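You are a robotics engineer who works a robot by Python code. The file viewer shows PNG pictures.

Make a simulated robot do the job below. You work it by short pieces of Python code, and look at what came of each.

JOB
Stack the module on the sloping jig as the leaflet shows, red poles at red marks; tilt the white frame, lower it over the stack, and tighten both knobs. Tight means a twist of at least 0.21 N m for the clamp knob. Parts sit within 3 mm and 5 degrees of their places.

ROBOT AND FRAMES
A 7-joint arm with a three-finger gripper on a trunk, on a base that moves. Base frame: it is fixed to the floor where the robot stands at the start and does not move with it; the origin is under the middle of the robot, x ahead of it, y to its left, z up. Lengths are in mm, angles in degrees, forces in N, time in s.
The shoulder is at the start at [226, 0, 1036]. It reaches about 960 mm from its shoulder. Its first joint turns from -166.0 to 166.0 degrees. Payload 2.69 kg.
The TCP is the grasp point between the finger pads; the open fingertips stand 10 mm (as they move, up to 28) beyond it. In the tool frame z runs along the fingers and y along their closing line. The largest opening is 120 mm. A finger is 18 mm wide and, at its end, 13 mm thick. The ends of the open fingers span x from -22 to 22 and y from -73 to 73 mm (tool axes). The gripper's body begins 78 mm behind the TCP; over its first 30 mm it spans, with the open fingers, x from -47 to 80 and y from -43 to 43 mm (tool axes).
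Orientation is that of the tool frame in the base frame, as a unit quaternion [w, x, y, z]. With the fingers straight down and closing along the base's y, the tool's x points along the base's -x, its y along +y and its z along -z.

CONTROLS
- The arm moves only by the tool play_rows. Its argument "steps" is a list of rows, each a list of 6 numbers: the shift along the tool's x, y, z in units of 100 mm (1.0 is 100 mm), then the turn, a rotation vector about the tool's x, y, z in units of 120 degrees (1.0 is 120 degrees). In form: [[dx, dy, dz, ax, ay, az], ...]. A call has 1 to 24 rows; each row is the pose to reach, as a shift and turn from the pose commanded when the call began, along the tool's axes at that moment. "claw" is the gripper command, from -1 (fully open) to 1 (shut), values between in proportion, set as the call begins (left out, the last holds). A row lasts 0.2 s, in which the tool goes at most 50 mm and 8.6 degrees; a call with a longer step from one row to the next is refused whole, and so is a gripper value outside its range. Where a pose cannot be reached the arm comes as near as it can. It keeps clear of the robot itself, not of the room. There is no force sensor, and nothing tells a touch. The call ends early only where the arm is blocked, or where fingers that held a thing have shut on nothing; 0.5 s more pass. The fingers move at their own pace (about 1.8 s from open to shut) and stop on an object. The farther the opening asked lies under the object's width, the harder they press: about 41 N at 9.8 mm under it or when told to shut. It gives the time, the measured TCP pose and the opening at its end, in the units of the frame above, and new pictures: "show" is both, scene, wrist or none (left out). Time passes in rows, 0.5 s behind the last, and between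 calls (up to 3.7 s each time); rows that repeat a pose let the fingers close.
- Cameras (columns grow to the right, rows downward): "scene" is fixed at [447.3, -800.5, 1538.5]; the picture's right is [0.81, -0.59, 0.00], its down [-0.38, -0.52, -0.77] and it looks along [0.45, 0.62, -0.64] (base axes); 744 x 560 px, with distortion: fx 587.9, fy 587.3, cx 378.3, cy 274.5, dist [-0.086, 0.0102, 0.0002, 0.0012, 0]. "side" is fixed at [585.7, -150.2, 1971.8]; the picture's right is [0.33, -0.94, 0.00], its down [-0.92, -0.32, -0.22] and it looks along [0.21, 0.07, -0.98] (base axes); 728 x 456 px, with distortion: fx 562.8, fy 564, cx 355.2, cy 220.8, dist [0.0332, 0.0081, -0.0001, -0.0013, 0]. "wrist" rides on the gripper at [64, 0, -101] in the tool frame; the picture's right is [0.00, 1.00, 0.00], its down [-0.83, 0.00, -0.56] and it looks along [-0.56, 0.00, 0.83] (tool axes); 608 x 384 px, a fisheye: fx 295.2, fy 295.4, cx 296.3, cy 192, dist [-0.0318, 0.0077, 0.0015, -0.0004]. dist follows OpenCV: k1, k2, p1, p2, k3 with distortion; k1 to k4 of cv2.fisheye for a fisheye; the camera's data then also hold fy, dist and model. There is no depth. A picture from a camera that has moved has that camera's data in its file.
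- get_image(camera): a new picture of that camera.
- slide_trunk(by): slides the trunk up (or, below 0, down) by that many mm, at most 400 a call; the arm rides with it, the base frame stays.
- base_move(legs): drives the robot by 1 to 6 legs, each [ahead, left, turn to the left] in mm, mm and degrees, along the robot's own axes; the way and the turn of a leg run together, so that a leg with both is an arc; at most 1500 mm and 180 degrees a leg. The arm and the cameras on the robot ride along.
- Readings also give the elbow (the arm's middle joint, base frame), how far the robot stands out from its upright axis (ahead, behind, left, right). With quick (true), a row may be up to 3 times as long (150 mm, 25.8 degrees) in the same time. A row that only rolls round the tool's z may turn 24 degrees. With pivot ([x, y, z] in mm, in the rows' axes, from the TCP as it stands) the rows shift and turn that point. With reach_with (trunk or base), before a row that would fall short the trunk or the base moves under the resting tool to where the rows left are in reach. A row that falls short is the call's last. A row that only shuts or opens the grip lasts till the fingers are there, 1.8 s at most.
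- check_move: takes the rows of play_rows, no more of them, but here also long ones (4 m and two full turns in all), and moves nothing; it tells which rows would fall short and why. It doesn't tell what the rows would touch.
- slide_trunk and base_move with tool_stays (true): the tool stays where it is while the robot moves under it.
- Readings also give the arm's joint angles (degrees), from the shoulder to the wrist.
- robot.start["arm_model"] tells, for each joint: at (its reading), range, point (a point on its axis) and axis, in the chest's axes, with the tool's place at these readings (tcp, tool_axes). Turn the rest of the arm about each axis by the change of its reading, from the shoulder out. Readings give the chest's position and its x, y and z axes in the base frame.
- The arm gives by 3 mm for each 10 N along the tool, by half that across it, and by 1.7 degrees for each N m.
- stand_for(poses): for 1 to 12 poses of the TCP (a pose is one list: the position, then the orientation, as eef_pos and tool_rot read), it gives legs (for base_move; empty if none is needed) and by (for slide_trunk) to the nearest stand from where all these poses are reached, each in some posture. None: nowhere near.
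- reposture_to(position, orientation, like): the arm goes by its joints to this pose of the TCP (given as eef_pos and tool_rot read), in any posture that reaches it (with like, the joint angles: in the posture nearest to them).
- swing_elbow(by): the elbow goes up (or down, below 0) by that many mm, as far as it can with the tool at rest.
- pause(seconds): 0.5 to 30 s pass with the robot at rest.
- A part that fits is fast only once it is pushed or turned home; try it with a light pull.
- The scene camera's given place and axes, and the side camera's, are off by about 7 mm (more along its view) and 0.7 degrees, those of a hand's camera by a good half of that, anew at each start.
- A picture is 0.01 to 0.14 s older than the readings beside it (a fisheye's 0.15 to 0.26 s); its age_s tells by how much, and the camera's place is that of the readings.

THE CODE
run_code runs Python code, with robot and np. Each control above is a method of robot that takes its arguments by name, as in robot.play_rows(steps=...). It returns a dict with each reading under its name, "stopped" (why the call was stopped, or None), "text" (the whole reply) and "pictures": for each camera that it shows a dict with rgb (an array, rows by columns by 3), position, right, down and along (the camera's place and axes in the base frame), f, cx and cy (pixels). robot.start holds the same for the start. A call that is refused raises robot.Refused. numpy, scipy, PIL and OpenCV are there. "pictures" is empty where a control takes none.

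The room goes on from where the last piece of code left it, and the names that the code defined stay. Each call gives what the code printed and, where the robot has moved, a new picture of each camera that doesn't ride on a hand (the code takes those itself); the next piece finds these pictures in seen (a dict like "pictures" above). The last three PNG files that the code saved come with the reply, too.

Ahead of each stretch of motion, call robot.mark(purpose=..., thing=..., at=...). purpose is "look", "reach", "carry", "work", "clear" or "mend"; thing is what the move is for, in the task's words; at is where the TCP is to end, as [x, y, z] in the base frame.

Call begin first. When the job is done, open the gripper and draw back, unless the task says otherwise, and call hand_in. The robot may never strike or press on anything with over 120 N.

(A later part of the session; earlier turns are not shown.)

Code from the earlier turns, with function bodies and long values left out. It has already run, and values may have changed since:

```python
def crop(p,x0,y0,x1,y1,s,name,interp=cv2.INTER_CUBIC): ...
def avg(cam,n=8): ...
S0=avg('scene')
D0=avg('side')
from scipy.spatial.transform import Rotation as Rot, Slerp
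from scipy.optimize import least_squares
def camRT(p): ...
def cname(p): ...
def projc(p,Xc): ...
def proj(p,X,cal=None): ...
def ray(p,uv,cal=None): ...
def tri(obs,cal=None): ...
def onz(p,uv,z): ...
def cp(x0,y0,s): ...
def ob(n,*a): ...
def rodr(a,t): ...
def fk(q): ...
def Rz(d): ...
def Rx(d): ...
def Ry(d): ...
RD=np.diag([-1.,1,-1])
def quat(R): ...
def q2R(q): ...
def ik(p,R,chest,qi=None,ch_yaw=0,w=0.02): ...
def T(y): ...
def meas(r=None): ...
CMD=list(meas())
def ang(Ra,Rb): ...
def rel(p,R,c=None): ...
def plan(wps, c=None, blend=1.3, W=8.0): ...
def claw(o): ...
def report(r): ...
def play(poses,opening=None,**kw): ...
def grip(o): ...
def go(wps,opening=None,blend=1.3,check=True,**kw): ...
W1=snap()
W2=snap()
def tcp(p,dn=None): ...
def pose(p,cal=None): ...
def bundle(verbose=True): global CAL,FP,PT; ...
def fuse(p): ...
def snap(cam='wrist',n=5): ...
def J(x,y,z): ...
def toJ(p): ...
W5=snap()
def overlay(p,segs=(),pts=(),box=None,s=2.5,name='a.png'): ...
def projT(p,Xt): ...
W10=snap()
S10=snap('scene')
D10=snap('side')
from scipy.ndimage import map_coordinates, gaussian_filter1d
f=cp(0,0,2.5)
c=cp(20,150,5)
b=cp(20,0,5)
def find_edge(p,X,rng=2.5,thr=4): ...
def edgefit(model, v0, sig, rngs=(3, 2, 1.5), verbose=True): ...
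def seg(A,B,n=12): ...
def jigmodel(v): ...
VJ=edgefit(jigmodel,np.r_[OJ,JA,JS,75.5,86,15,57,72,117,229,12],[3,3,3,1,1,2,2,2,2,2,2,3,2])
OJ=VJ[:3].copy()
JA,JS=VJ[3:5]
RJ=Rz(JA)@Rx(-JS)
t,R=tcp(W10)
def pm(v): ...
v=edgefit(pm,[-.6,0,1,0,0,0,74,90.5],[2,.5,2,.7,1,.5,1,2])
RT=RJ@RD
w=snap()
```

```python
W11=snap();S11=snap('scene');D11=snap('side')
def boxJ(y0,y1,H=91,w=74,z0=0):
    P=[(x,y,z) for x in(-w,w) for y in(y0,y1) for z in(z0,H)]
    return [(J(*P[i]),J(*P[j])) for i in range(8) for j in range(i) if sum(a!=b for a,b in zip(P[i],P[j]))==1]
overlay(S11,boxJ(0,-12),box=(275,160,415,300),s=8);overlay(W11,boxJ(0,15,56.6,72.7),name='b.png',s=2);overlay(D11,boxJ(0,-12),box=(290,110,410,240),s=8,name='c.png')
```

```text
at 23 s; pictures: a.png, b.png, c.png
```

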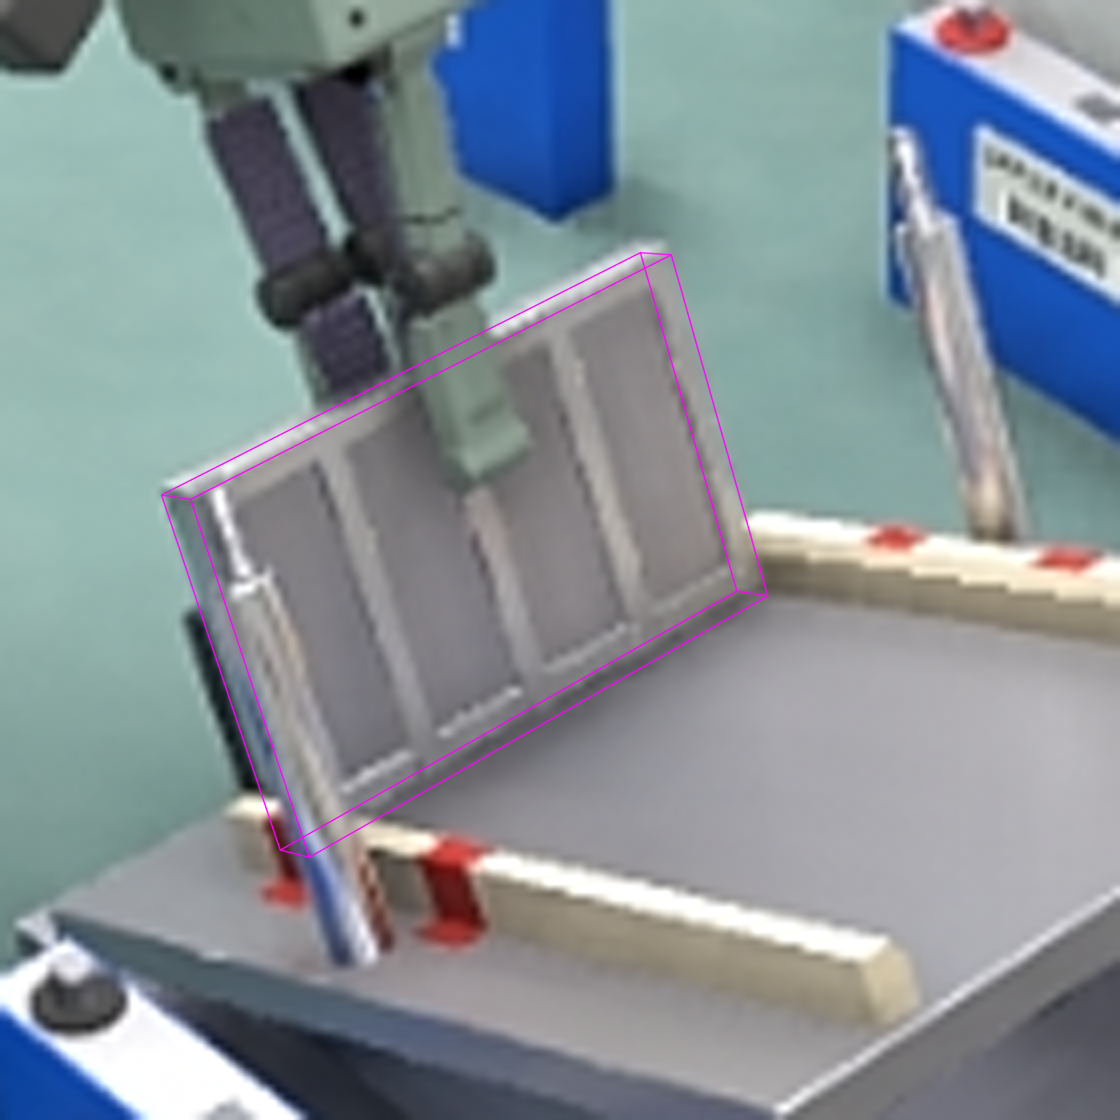

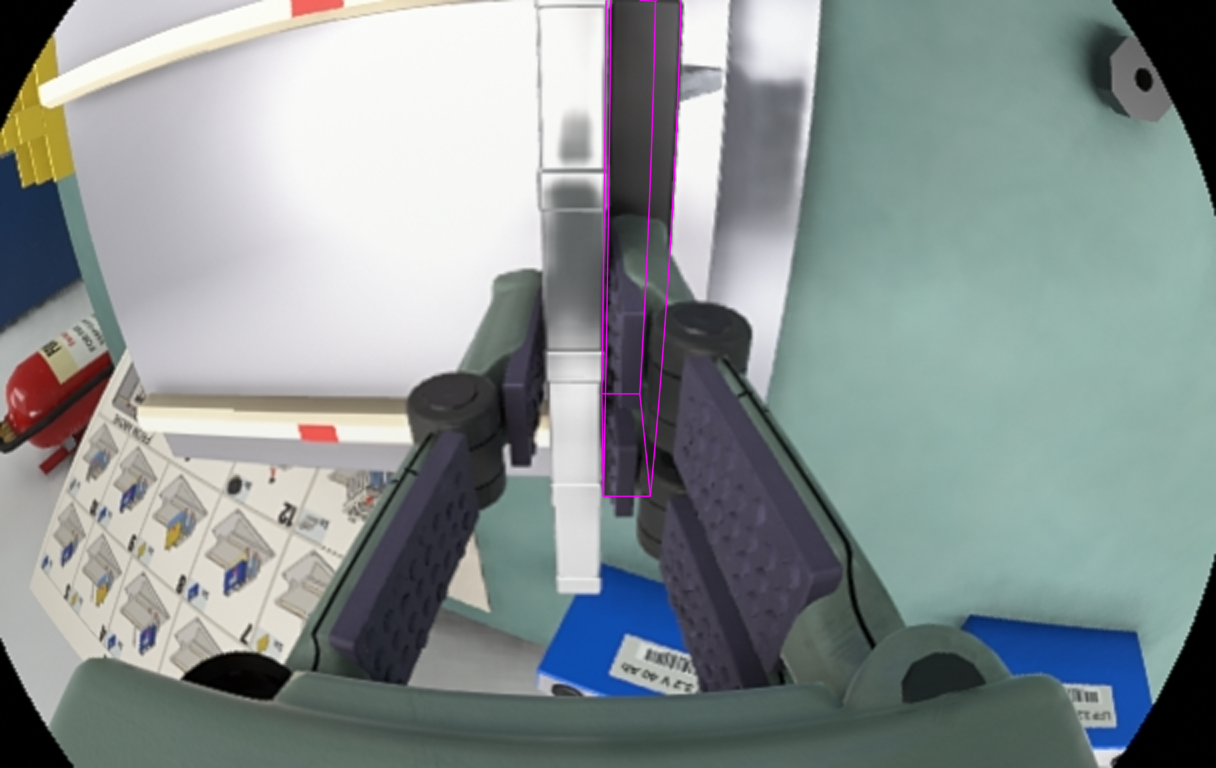

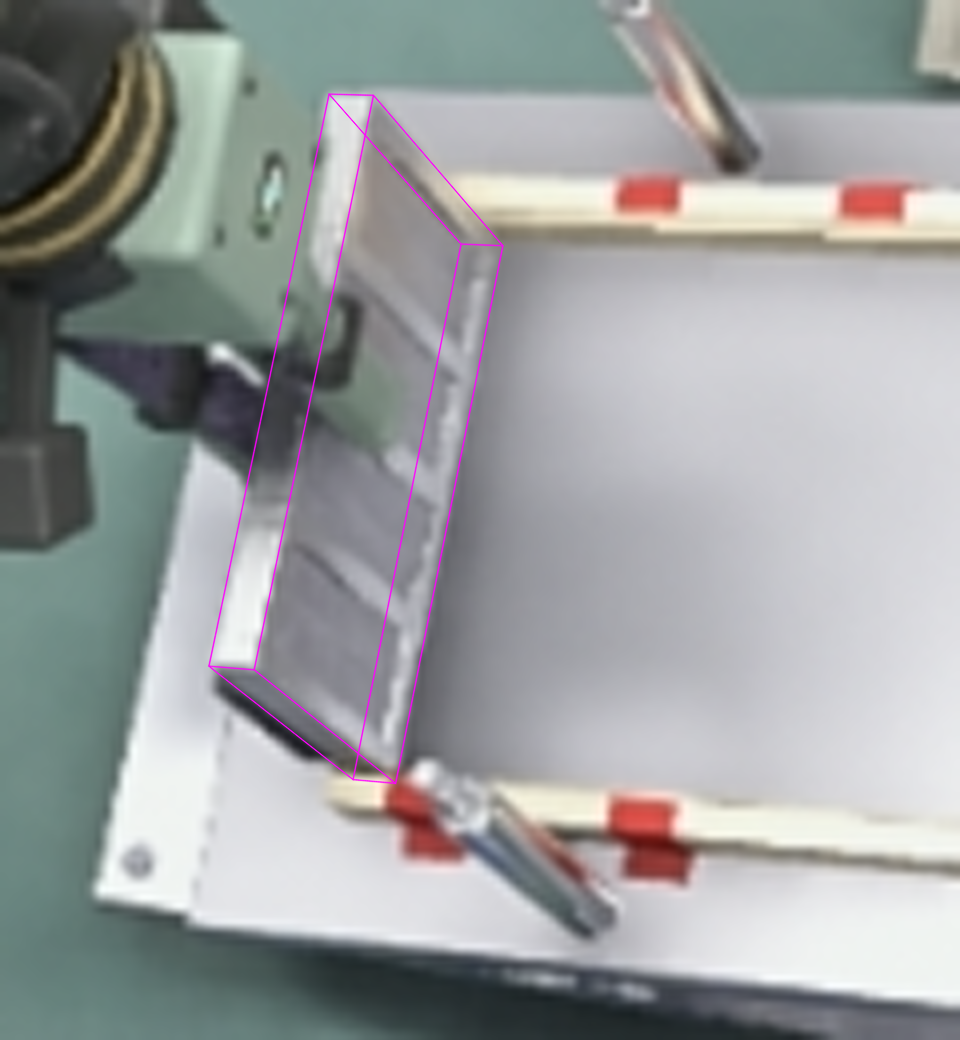

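```python
play([(J(-1.0,-6.3,88.6),RT)])
print(toJ(meas()[0]))
robot.mark(purpose='clear',thing='end plate',at=list(J(-1,-6.3,150)))
grip(30)
def cellpose(k):
    d=PT[k+'_nl']-PT[k+'_nr'];return PT['vent'+k],np.degrees(np.arctan2(d[1],d[0]))
for k in 'ABCD':print(k,cellpose(k))
def cellmodel_factory(pics):
    def m(v):
        R=Rz(v[3]-90);O=v[:3];w,t,H=v[4:7];L=[]
        for n,p in pics:
            c=R.T@(pose(p)[1]-O)
            vis={('x',1):c[0]>t,('x',-1):c[0]<-t,('y',1):c[1]>w,('y',-1):c[1]<-w,('z',1):c[2]>0,('z',-1):False}
            for sx in(1,-1):
                if vis['x',sx]: L.append((n+'bx',p,O+seg((sx*t,-w+6,-H),(sx*t,w-6,-H))@R.T))
                for sy in(1,-1):
                    if vis['x',sx]!=vis['y',sy]: L.append((n+'v',p,O+seg((sx*t,sy*w,-8),(sx*t,sy*w,-H+8))@R.T))
            for sy in(1,-1):
                if vis['y',sy]: L.append((n+'by',p,O+seg((-t+4,sy*w,-H),(t-4,sy*w,-H),6)@R.T))
                L.append((n+'ty',p,O+seg((-t+4,sy*(w-1),.5),(t-4,sy*(w-1),.5),6)@R.T))
                L.append((n+'tx',p,O+seg((sy*(t-1),-38,.5),(sy*(t-1),38,.5))@R.T))
        return L
    return m
CELL={}
for k in 'ABCD':
    c,a=cellpose(k)
    CELL[k]=edgefit(cellmodel_factory([('S',S0),('D',D0)]+([('W',W5)] if k in'AB' else [('W',W1)] if k=='C' else [('W',W2)])),np.r_[c-[0,0,1],a,74,13.5,90],[3,3,3,2,1,1,2],rngs=(2,1.5),verbose=False)
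```

```text
t 24.0 stop None pos [912.  10. 937.] err [1.94 1.24 3.86] rot err [ 0.32 -0.54  0.15] open 11.9 q [-63.6, 88.7, 70.9, 85.9, -105.2, -97.0, -34.5] elb [565.3, 186.2, 1039.5] chest [276.3, -121.4, 1037.4]
[ 1.1  -6.81 92.54]
t 24.8 stop None pos [909.9   8.9 934.2] err [-0.16  0.14  1.06] rot err [-0.07 -0.25 -0.01] open 29.8 q [-63.5, 88.7, 71.1, 86.0, -105.1, -97.2, -34.7] elb [565.3, 186.2, 1039.5] chest [276.0, -121.5, 1037.5]
A (array([1089.5 ,  312.52,  890.13]), np.float64(100.85109566564532))
B (array([1165.28,   74.24,  890.04]), np.float64(94.13688412368631))
C (array([708.27,  21.53, 890.02]), np.float64(97.858333854055))
D (array([ 764.14, -147.38,  890.16]), np.float64(98.36518723387424))
fit [1089.65  312.78  888.48  100.32   73.03   13.06   88.87] sd [0.18 0.24 0.24 0.17 0.16 0.13 0.27]
fit [1165.71   74.61  888.21   94.04   73.07   13.16   88.99] sd [0.23 0.2  0.25 0.19 0.15 0.13 0.29]
fit [708.22  21.35 889.08  97.38  73.45  13.07  89.39] sd [0.11 0.21 0.26 0.11 0.15 0.09 0.32]
fit [ 764.07 -147.23  889.05   98.13   73.39   13.08   90.07] sd [0.07 0.14 0.18 0.08 0.1  0.06 0.29]
at 25 s; pictures: scene, side
```

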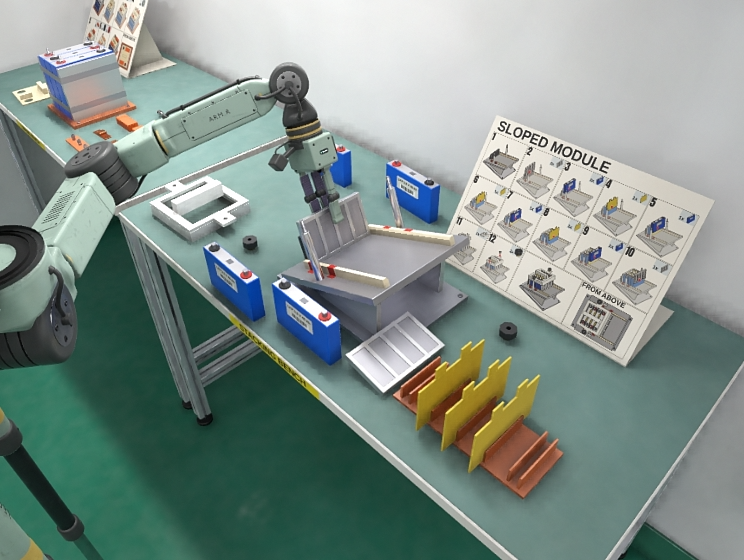

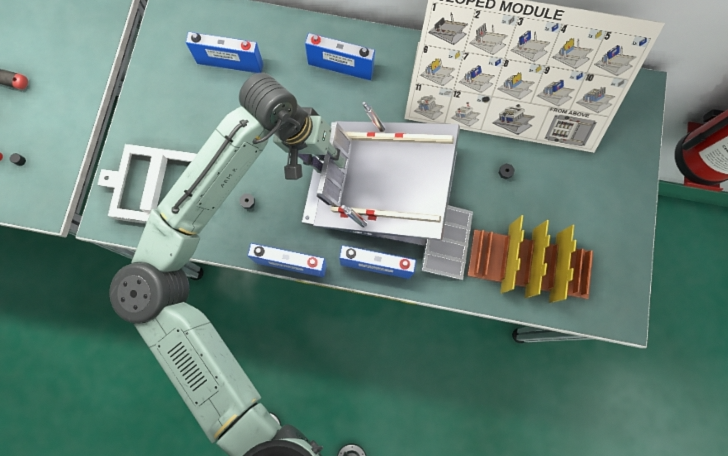

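```python
c=CELL['C']
robot.mark(purpose='reach',thing='first cell',at=[c[0],c[1],895])
go([(J(-1,-6.3,135),RT,25),([850,45,1010],Rz(30)@Rx(-12)@RD),([715,24,985],T(88)),([c[0],c[1],945],T(c[3]),25)],opening=46,blend=1.8)
```

```text
t 28.5 stop None pos [706.8  21.6 943.9] err [-1.42  0.25 -1.1 ] rot err [-0.08 -0.09  0.  ] open 45.5 q [-90.6, 106.9, 73.8, 126.2, -113.1, -92.6, -135.9] elb [406.9, 218.2, 1149.2] chest [276.7, -121.7, 1036.7]
at 28 s; pictures: scene, side
```

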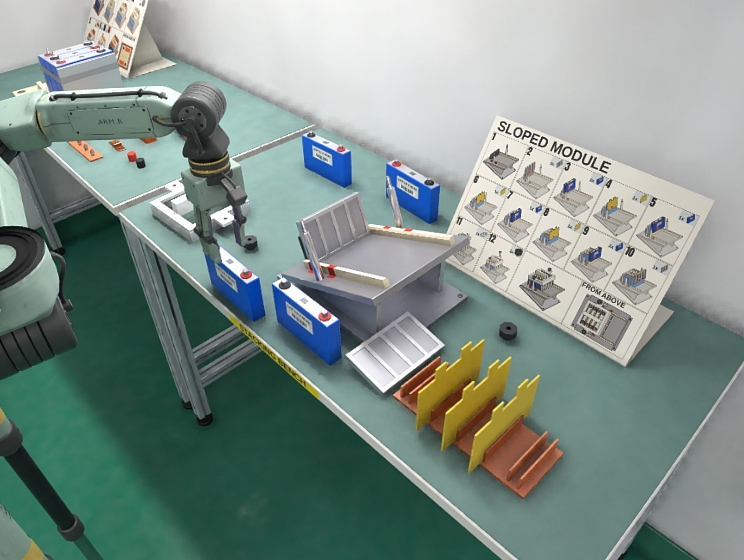

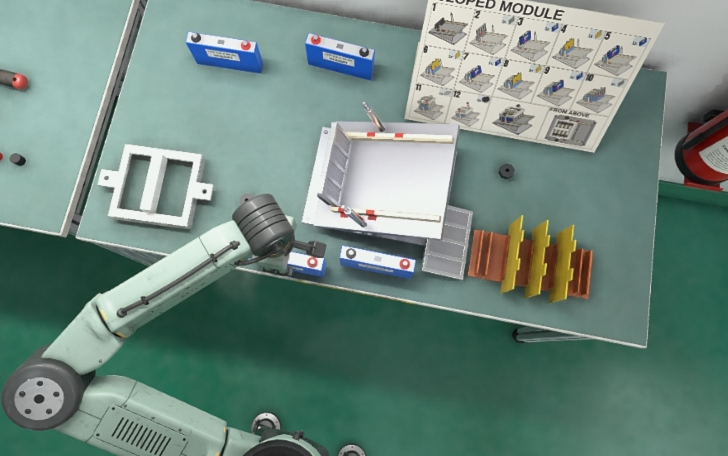

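```python
W12=snap();S12=snap('scene');print(W12['tcp'][0],CMD[0])
def boxW(O,R,hx,hy,z0,z1):
    P=[(x,y,z) for x in(-hx,hx) for y in(-hy,hy) for z in(z0,z1)]
    return [(O+R@np.array(P[i]),O+R@np.array(P[j])) for i in range(8) for j in range(i) if sum(a!=b for a,b in zip(P[i],P[j]))==1]
overlay(W12,boxW(c[:3],Rz(c[3]),74,13.5,0,-90),pts=[v for k,v in PT.items() if not k.startswith(('p1','p2'))])
overlay(S12,boxJ(0,-12),box=(275,160,415,300),s=7,name='b.png')
```

```text
[707.51  21.94 943.45] [708.22  21.35 945.  ]
at 28 s; pictures: a.png, b.png
```

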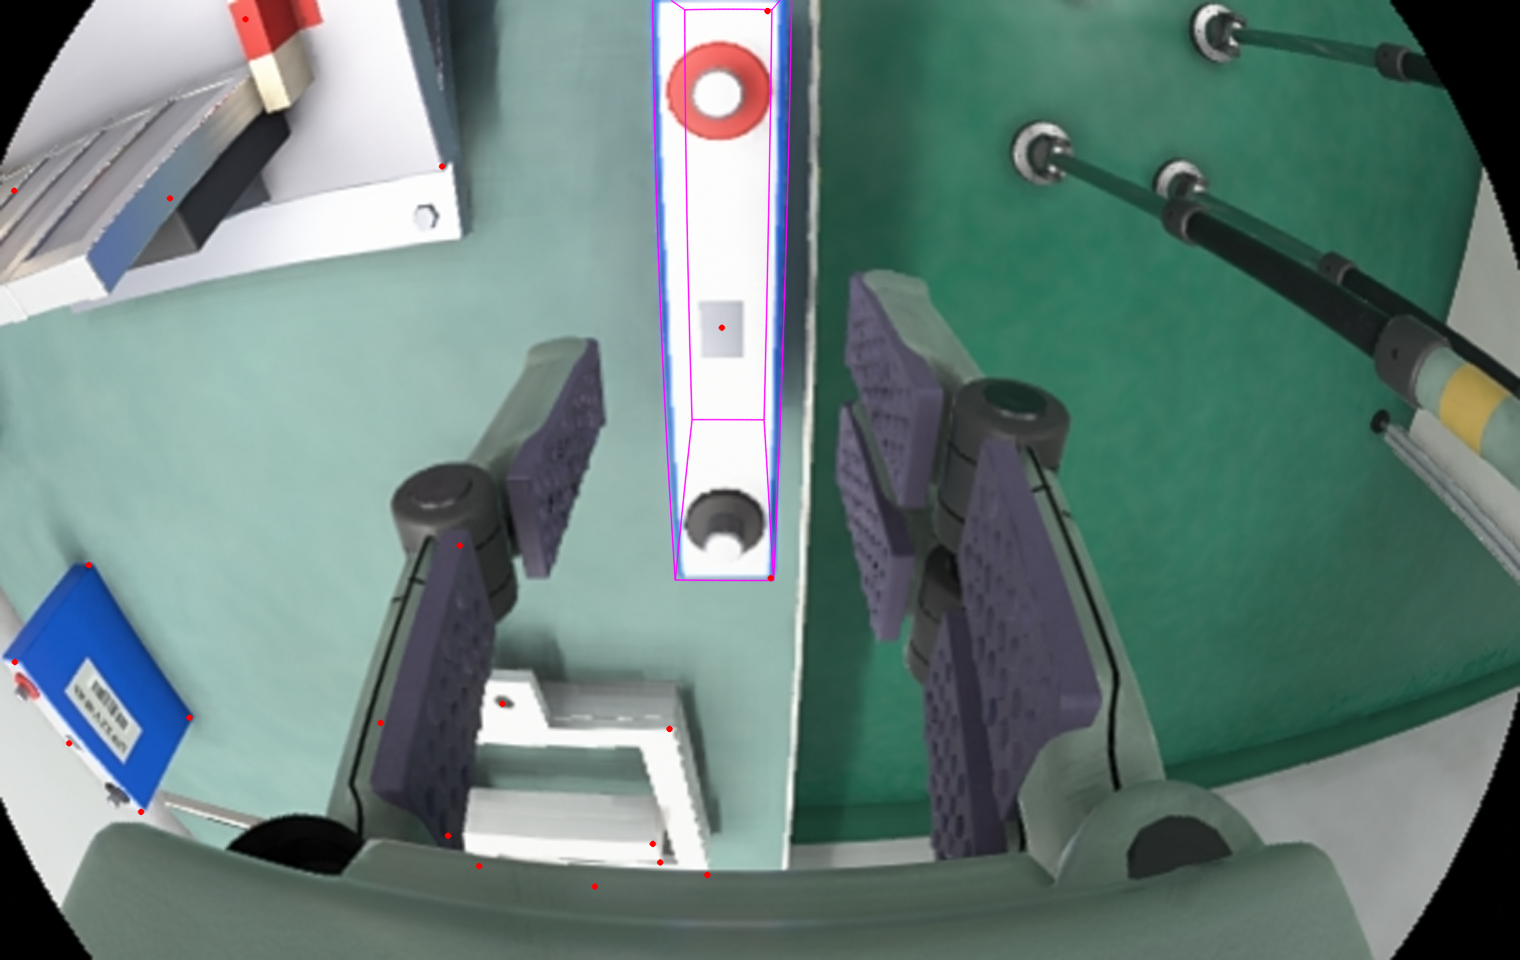

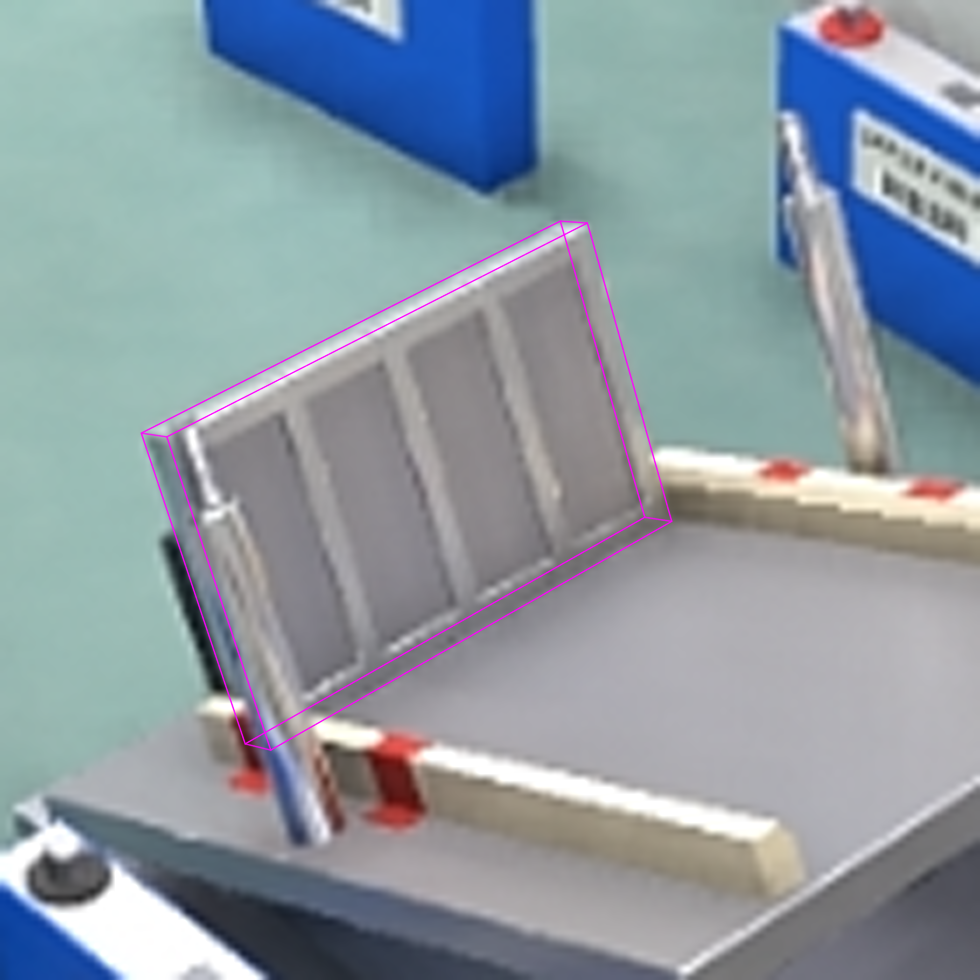

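```python
go([([c[0]+.5,c[1]-.3,893.5],T(c[3]),25)],opening=40,blend=1.8)
grip(0)
W13=snap();print(W13['tcp'][0])
TILT=13.
def tilted(yb,thick,H,gap=1.0,tilt=TILT,up=0,x=0,back=0):
    # part of thickness thick, its lower edge H below the TCP, to stand against the face at jig y=yb
    Rl=Rx(tilt);edge=np.array([x,yb-gap-thick*np.cos(np.radians(tilt))-back,up])
    return J(*(edge+Rl@np.array([0,thick/2,H]))),RJ@Rl@RD
hp=tilted(-12,27,94,up=30,back=8);print(hp[0],toJ(hp[0]))
robot.mark(purpose='carry',thing='first cell',at=list(tilted(-12,27,94)[0]))
go([([c[0]+.5,c[1],925],T(c[3]),16),([712,28,1030],T(85),34),([790,35,1085],T(50),36),([905,-15,1085],Rz(JA)@Rx(-5)@RD,36),(tilted(-12,27,94,up=105,back=25)[0],hp[1],30),(*hp,24)],blend=1.8)
```

```text
t 29.6 stop None pos [707.6  22.5 894.7] err [-1.12  1.45  1.2 ] rot err [-0.15 -0.17  0.  ] open 39.7 q [-90.2, 104.2, 80.6, 128.9, -106.9, -88.3, -137.1] elb [408.5, 225.5, 1131.0] chest [276.6, -121.8, 1036.7]
t 30.6 stop None pos [707.7  22.7 894.3] err [-1.02  1.65  0.8 ] rot err [-0.08 -0.09 -0.07] open 27.3 q [-90.2, 104.1, 80.6, 128.9, -106.8, -88.3, -137.1] elb [409.8, 227.4, 1130.3] chest [276.6, -121.7, 1036.7]
[708.17  22.31 893.78]
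[916.09 -23.64 984.26] [  0.   -55.3  124.63]
t 35.2 stop None pos [916.3 -21.8 985.8] err [0.21 1.84 1.54] rot err [-0.18  0.14  0.17] open 27.3 q [-56.8, 100.8, 74.3, 84.5, -105.8, -101.6, -40.6] elb [596.6, 154.5, 1111.1] chest [276.8, -121.3, 1035.4]
at 35 s; pictures: scene, side
```

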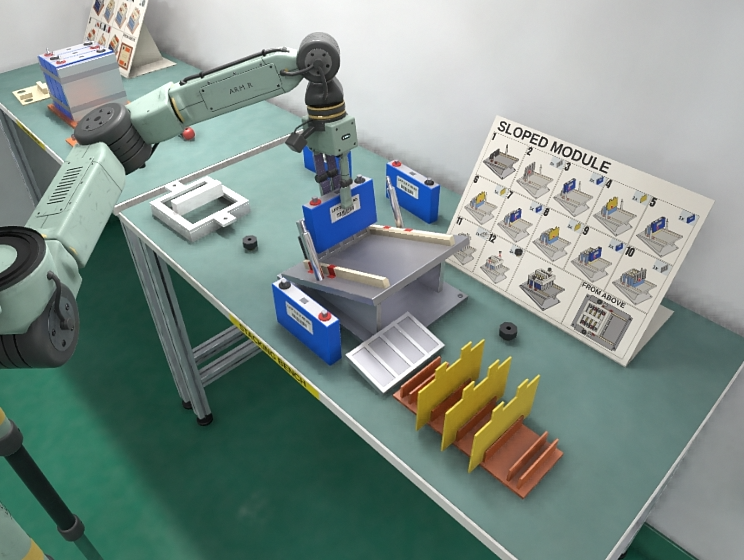

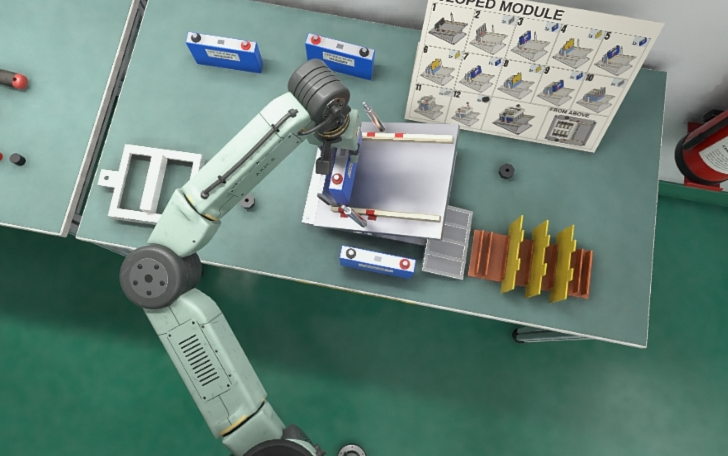

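```python
W14=snap();S14=snap('scene');print(toJ(W14['tcp'][0]))
def jigedges(p,extra=()):
    ri,ro,h,wh,ww,dw,dh,wt=VJ[5:13];L=[]
    for n,A,B in [('Fin',(ri,-215,0),(ri,-20,0)),('Fout',(ro,-215,h),(ro,-20,h)),('Nout',(-ro,-215,h),(-ro,-100,h)),('dhigh',(-65,-dh,0),(65,-dh,0)),('dfar',(dw,-215,0),(dw,-100,0)),('dnear',(-dw,-220,0),(-dw,-100,0)),*extra]:
        X=np.array([J(*x) for x in seg(A,B,30)]);uv=proj(p,X)
        ok=(uv[:,1]>4)&(np.hypot(uv[:,0]-296,uv[:,1]-192)<300)&~fingermask(p,uv)
        if ok.sum()>2: L.append((n,p,X[ok]))
    return L
def fingermask(p,uv):
    o=p['opening'];u,v=uv.T
    return (v>325)|((v>100)&(np.abs(u-291)<72+1.55*o+np.maximum(0,v-200)*.55))
def locate(p,extra=(),verbose=True):
    p['dn']=np.zeros(6);L=jigedges(p,extra)
    def m(v): p['dn']=np.array(v);return L
    v=edgefit(m,np.zeros(6),[.8,.8,.6,.1,.1,.1],verbose=verbose);p['dn']=v
    t,R=tcp(p);print('tcp in jig',toJ(t),'minus cmd',RJ.T@(t-p['cmd'][0]),'rot',np.degrees(Rot.from_matrix(p['cmd'][1].T@R).as_rotvec()));return L
def circ(c,r,n=24):
    a=np.linspace(0,2*np.pi,n,endpoint=False);return np.array(c)+np.c_[r*np.cos(a),r*np.sin(a),0*a]
CP=np.array([54.,10.3,3.,6.5,5.])
def cellhand(p,v0,free=False,verbose=True):
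    t,R=tcp(p)
    def m(v):
        Rp=R@Rot.from_rotvec(np.radians(v[3:6])).as_matrix();O=t+R@v[:3];tx,tr,th,vx,vy=v[6:11];L=[]
        def e(n,X):L.append((n,p,O+np.array(X)@Rp.T))
        e('t1',circ((tx,0,-th),tr));e('t2',circ((-tx,0,-th),tr)[4:10]);e('t3',circ((-tx,0,-th),tr)[15:21])
        for s in(1,-1):
            e('vx',seg((s*vx,-3,-1),(s*vx,3,-1),5));e('vy',seg((-4,s*vy,-1),(4,s*vy,-1),5));e('side',seg((40,s*13.5,.7),(68,s*13.5,.7),8))
        e('end',seg((-73.3,-11,0),(-73.3,-7,0),4));e('end',seg((-73.3,7,0),(-73.3,11,0),4))
        return L
    v=edgefit(m,np.r_[v0,CP],[2,1,2,.5,.6,.5]+([1]*5 if free else [.01]*5),rngs=(4,2,1.5),verbose=verbose);return v,m(v)
L=locate(W14,[('pl',(-68,0,91),(-20,0,91)),('pl2',(-68,-12,91),(-20,-12,91))])
t,R=tcp(W12);v,_=cellhand(W12,np.r_[R.T@(c[:3]-t),0,0,0],True);print(R.T@(c[:3]-t));CP=v[6:]
v13,_=cellhand(W13,[0,0,5,0,0,0])
v14,L2_=cellhand(W14,[0,0,5,0,0,0])
overlay(W14,[X for n,p,X in L+L2_])
t,R=tcp(W14);overlay(S14,boxW(t+R@v14[:3],R@Rot.from_rotvec(np.radians(v14[3:6])).as_matrix(),74,13.5,0,91),box=(275,150,415,300),s=7,name='b.png')
```

```text
[ -0.3  -54.28 126.58]
Fin:13 -0.07±0.12; Fout:12 0.03±0.13; Nout:19 0.03±0.08; dhigh:30 0.03±0.17; dfar:14 -0.00±0.30; pl:6 -1.15±0.45; pl2:28 0.08±0.29
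fit [-0.62  0.35  1.77  0.02  0.01 -0.01] sd [0.21 0.12 0.32 0.09 0.07 0.06]
tcp in jig [ -0.86 -54.49 128.4 ] minus cmd [-0.86  0.81  3.77] rot [-0.29  0.14  0.08]
t1:24 0.17±0.14; t2:6 -1.00±0.32; t3:6 -0.55±0.30; vx:5 0.01±0.01; vy:5 -0.07±0.06; side:6 0.62±0.12; vx:5 -0.00±0.01; vy:5 -0.08±0.15; side:8 -0.39±0.17; end:4 -0.19±0.05; end:4 -0.04±0.01
fit [-5.58 -1.12 68.27  0.3  -4.51 -0.45 57.21 11.82 -3.2   7.22  5.03] sd [0.42 0.07 0.98 0.52 0.46 0.1  0.42 0.17 1.09 0.08 0.09]
[ 0.71 -0.72 54.37]
t1:7 0.36±0.87; t2:4 0.01±0.82; t3:3 0.12±0.75; vx:5 -0.08±0.00; vy:5 0.29±0.13; side:8 0.11±0.16; vx:5 0.09±0.00; vy:5 -0.11±0.26; side:8 -0.00±0.25; end:4 -0.07±0.06; end:4 0.14±0.00
fit [-0.73 -0.09  5.28 -0.11 -0.16  0.17 57.21 11.82 -3.2   7.22  5.03] sd [0.14 0.05 0.21 0.38 0.11 0.06 0.01 0.01 0.01 0.01 0.01]
t1:8 0.57±0.86; t2:3 0.14±0.84; t3:4 0.21±0.95; vx:5 -0.11±0.06; vy:5 -0.02±0.10; side:7 0.44±0.47; vx:5 0.08±0.01; vy:5 -0.05±0.17; side:8 -0.08±0.20; end:4 -0.01±0.07; end:4 0.10±0.00
fit [-0.69 -0.2   5.23  0.02 -0.18  0.3  57.21 11.83 -3.2   7.22  5.03] sd [0.13 0.05 0.2  0.37 0.11 0.07 0.01 0.01 0.01 0.01 0.01]
at 35 s; pictures: a.png, b.png
```

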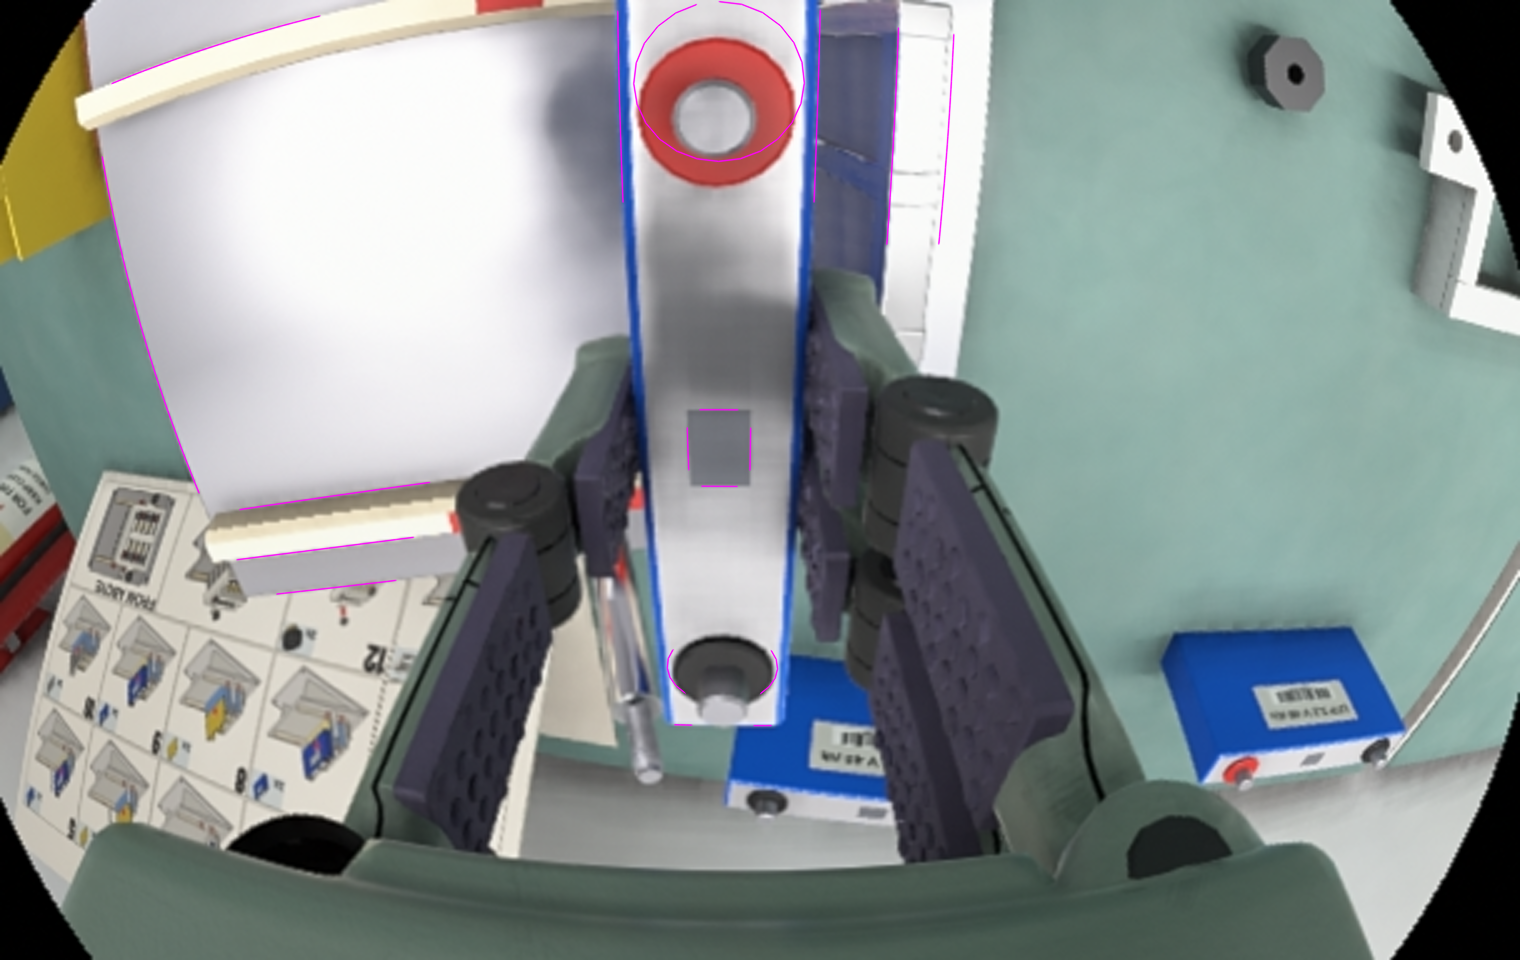

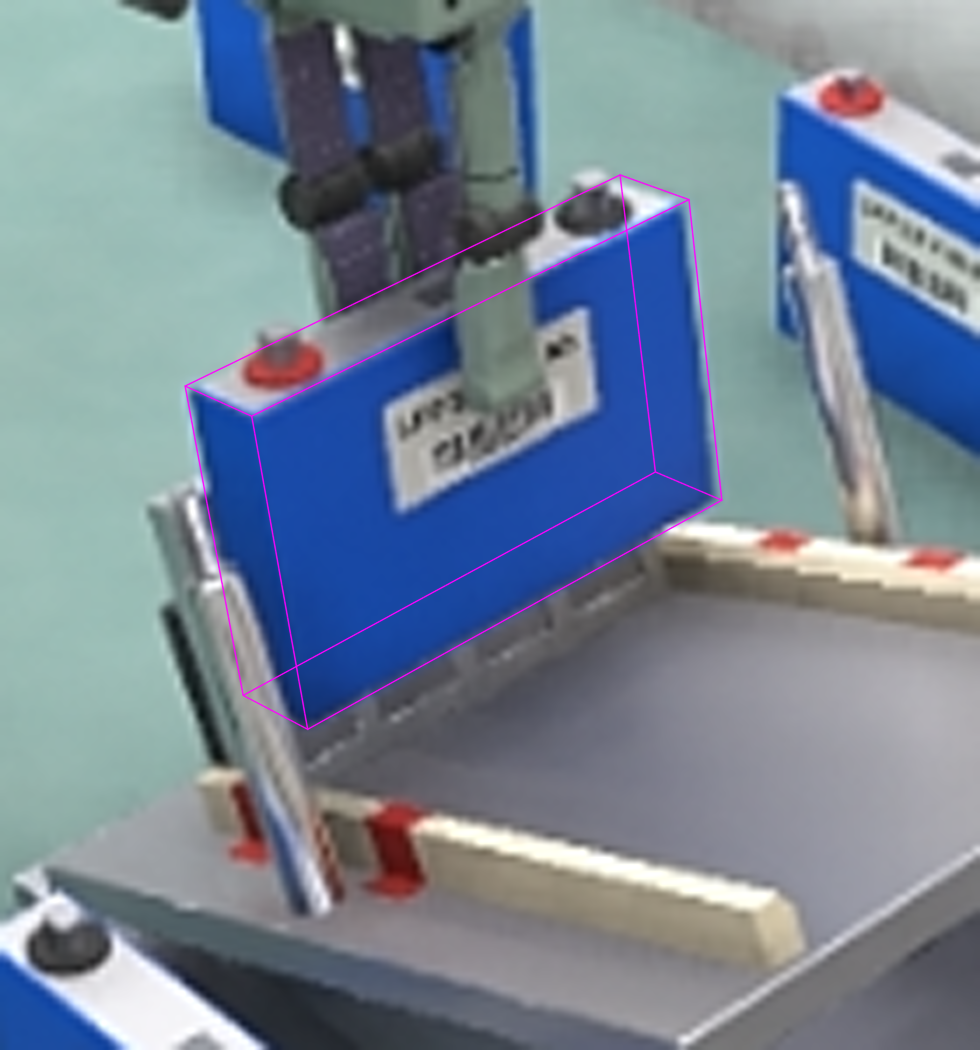

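```python
CP=np.array([50.,10.5,3.,7,5.]);v14,_=cellhand(W14,[-.7,0,5,0,0,0],True);CP=v14[6:]
CMD[0]=CMD[0]+RJ@np.array([-.6,.8,2.0])
go([(*tilted(-12,27,95.6,up=19,back=2,x=-.7),10),(*tilted(-12,27,95.6,up=5,back=.7,x=-.7),8),(*tilted(-12,27,95.6,up=-.8,x=-.7),4)],blend=1.2)
w=snap();print(toJ(w['tcp'][0]),toJ(CMD[0]))
```

```text
t1:11 0.35±0.81; t2:6 -0.69±0.47; t3:6 -0.28±0.39; vx:5 0.02±0.00; vy:5 -0.14±0.05; side:7 0.20±0.51; vx:5 0.02±0.00; vy:5 -0.16±0.15; end:4 -0.02±0.00; end:4 -0.07±0.05
fit [ 0.72 -0.17  2.92 -0.02  0.85 -0.21 49.93 10.47  4.46  7.09  4.9 ] sd [0.34 0.04 0.54 0.37 0.23 0.08 0.27 0.1  0.26 0.06 0.06]
t 36.7 stop None pos [917.9 -26.4 955.8] err [2.   0.59 1.58] rot err [-0.17  0.05  0.41] open 27.3 q [-56.9, 97.9, 75.7, 86.8, -103.4, -99.4, -41.5] elb [598.9, 157.1, 1092.3] chest [276.8, -121.2, 1035.5]
[  1.23 -48.5   96.48] [ -0.7  -47.66  95.39]
at 37 s; pictures: scene, side
```

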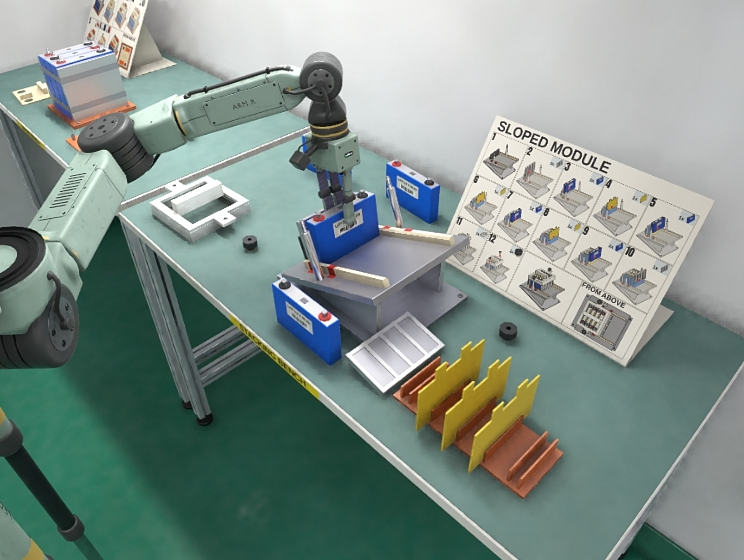

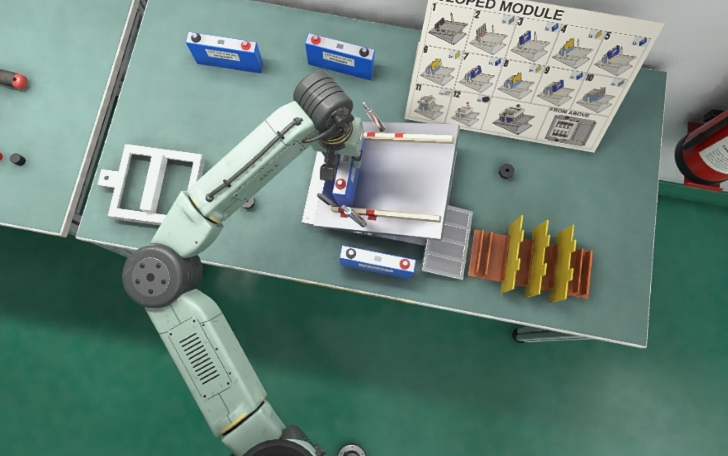

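```python
W15=snap();S15=snap('scene')
L=locate(W15,[('pl2',(-68,-12,91),(-35,-12,91))]);v,_=cellhand(W15,v14[:6],verbose=False)
t,R=tcp(W15);Rc=R@Rot.from_rotvec(np.radians(v[3:6])).as_matrix();O=t+R@v[:3]
print([toJ(O+Rc@np.array([x,y,90.5])) for x in(74,-74) for y in(-13.5,13.5)])
overlay(W15,[X for n,p,X in L],s=2);overlay(S15,boxJ(-12,-39),box=(275,160,415,300),s=7,name='b.png')
```

```text
Fin:14 0.03±0.09; Fout:12 0.11±0.13; Nout:10 -0.09±0.06; dhigh:27 -0.03±0.18; dfar:11 -0.06±0.17; pl2:29 -0.01±0.22
fit [-1.42 -0.27  0.08  0.05 -0.05  0.22] sd [0.23 0.09 0.29 0.09 0.08 0.08]
tcp in jig [ -0.21 -48.57  96.53] minus cmd [ 0.49 -0.91  1.15] rot [-0.18 -0.03  0.04]
fit [ 1.69 -0.01  1.5  -0.14  1.35  0.32 49.93 10.46  4.46  7.09  4.9 ] sd [0.09 0.05 0.19 0.39 0.13 0.1  0.01 0.01 0.01 0.01 0.01]
[array([-78.03, -40.46,   5.67]), array([-77.86, -14.19,  11.89]), array([ 69.92, -40.6 ,   2.16]), array([ 70.1 , -14.32,   8.38])]
at 37 s; pictures: a.png, b.png
```

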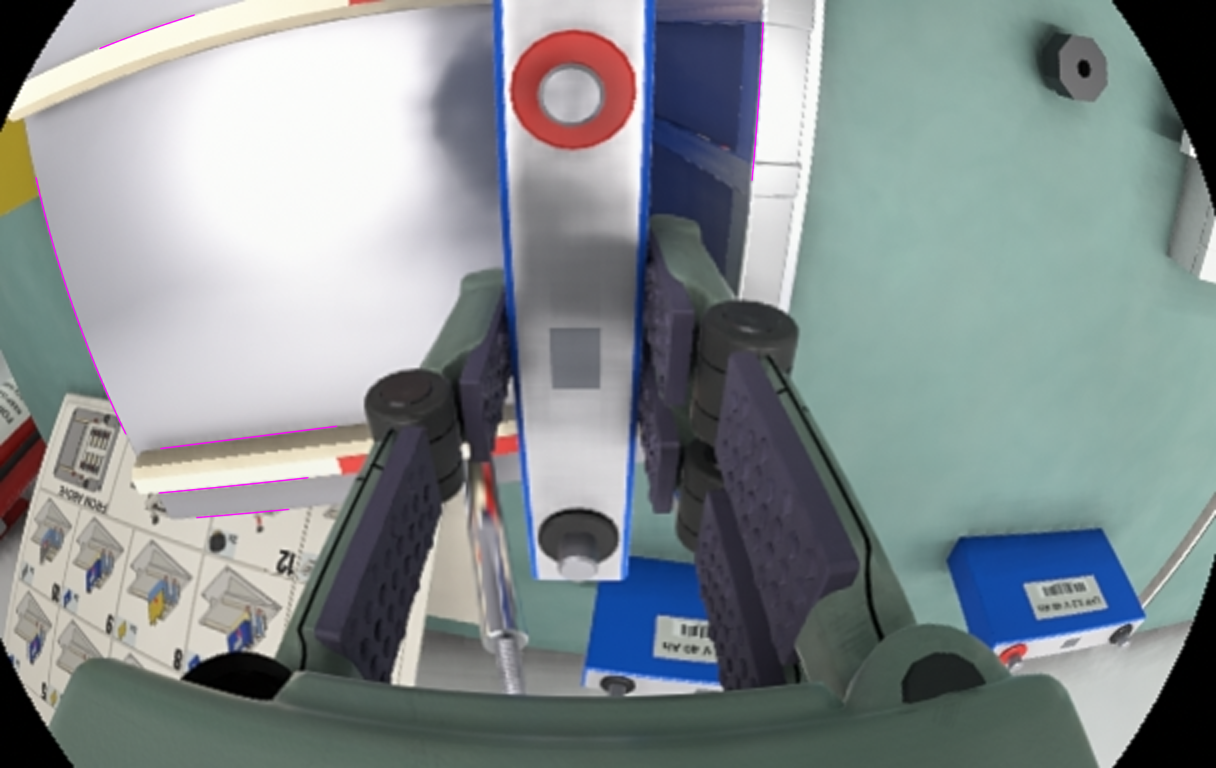

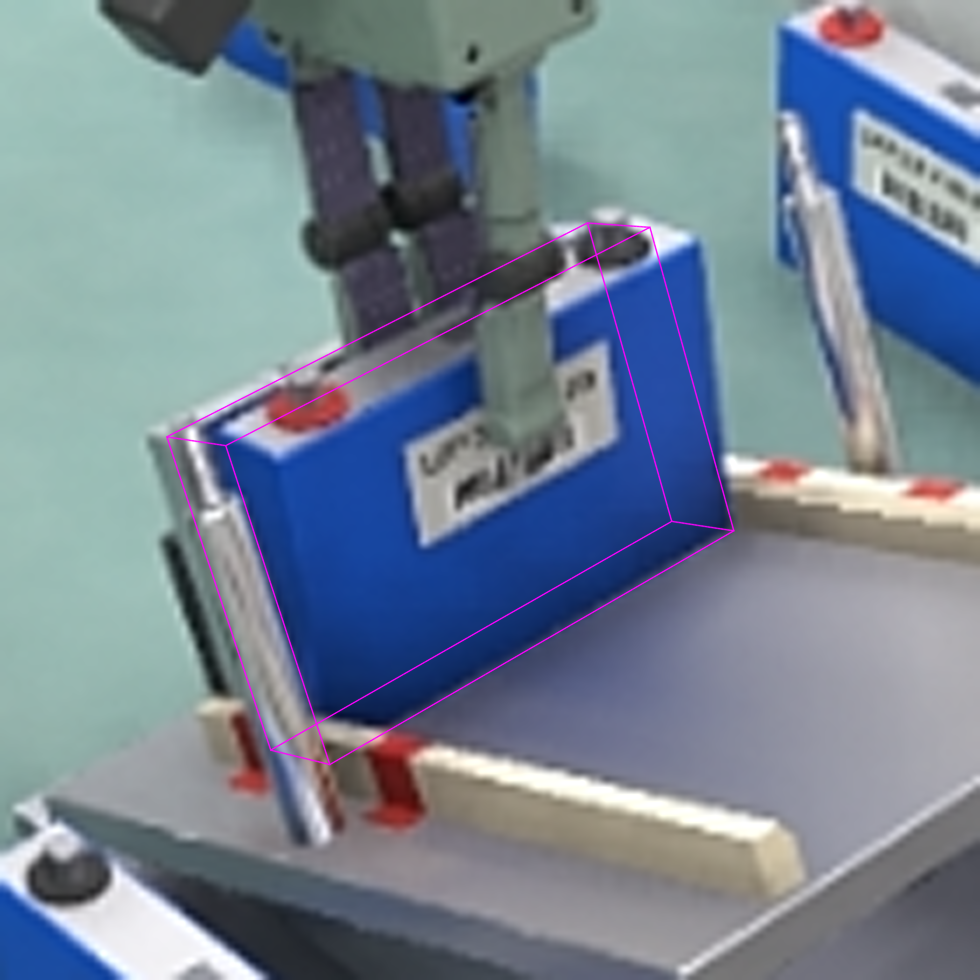

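```python
def along(d,c=None):
    c=c or CMD;return c[0]+c[1]@np.array(d,float)
robot.mark(purpose='clear',thing='first cell',at=list(along([0,0,-60])))
grip(33)
SP={k:(PT[f's{k}_n']+PT[f's{k}_f'])/2 for k in(1,2,3)};print(SP)
R=CMD[1]
go([(along([0,.5,-18]),R,9),(along([0,2,-30]),R,6),(along([0,2,-70]),R,25)],blend=1.2)
robot.mark(purpose='reach',thing='first spacer',at=[*SP[1][:2],905])
go([([925,-190,1030],Rz(JA)@Rx(-3)@RD),([872,-385,1005],T(8.4)),([*SP[1][:2],960],T(8.4),25)],opening=24,blend=1.8)
```

```text
t 37.3 stop None pos [917.1 -27.5 953.4] err [ 1.2  -0.51 -0.82] rot err [-0.17 -0.11 -0.16] open 33.1 q [-56.9, 97.9, 75.8, 86.9, -103.2, -99.3, -41.9] elb [598.9, 157.1, 1092.3] chest [276.3, -121.2, 1035.6]
{1: array([ 867.41, -398.3 ,  893.79]), 2: array([ 875.14, -447.8 ,  893.23]), 3: array([ 882.72, -497.27,  893.06])}
t 39.1 stop None pos [ 915.5  -18.1 1022.7] err [ 1.37 -2.55 -0.59] rot err [-0.06  0.02 -0.17] open 33.1 q [-55.9, 103.4, 72.1, 80.9, -107.4, -104.5, -39.7] elb [599.5, 145.5, 1130.0] chest [276.3, -121.4, 1035.8]
t 42.0 stop None pos [ 866.3 -400.   959. ] err [-1.11 -1.7  -1.  ] rot err [ 0.01 -0.11 -0.09] open 23.8 q [-13.8, 106.8, 85.2, 82.8, -106.1, -96.7, -79.3] elb [719.7, -75.3, 1143.6] chest [275.4, -121.6, 1035.7]
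at 42 s; pictures: scene, side
```

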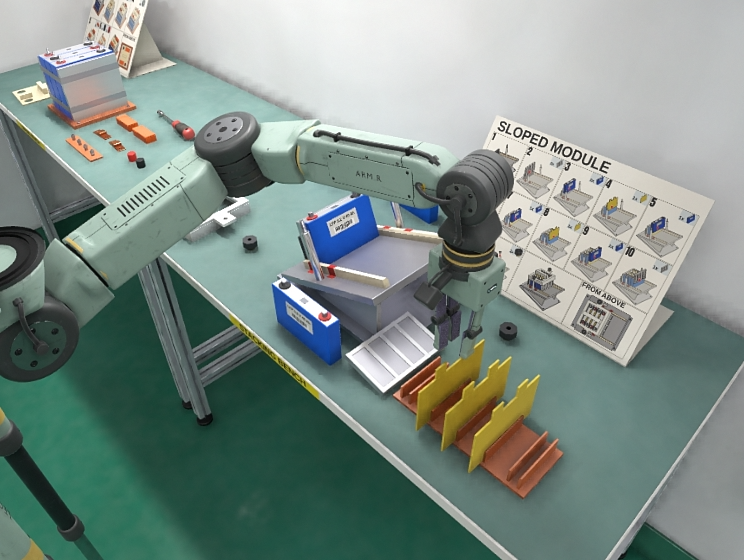

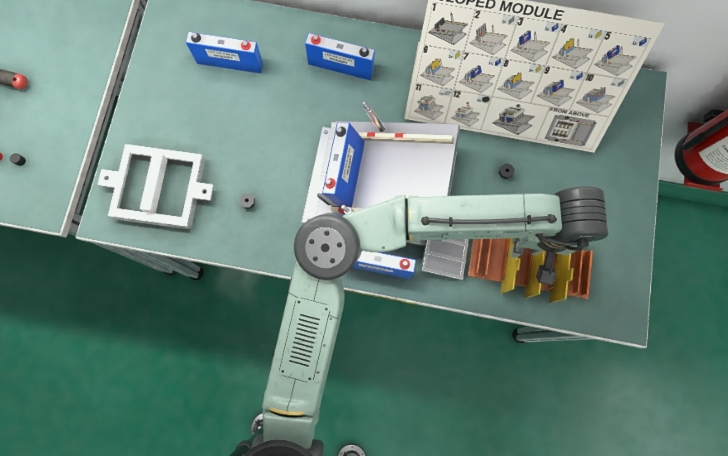

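```python
W16=snap();S16=snap('scene');print(W16['tcp'][0],CMD[0])
overlay(W16,boxJ(-12,-39),pts=[v for k,v in PT.items() if k[0] in 'smk'])
overlay(S16,boxJ(-12,-39),box=(275,160,415,300),s=7,name='b.png')
```

```text
[ 867.29 -399.81  959.02] [ 867.41 -398.3   960.  ]
at 42 s; pictures: a.png, b.png
```

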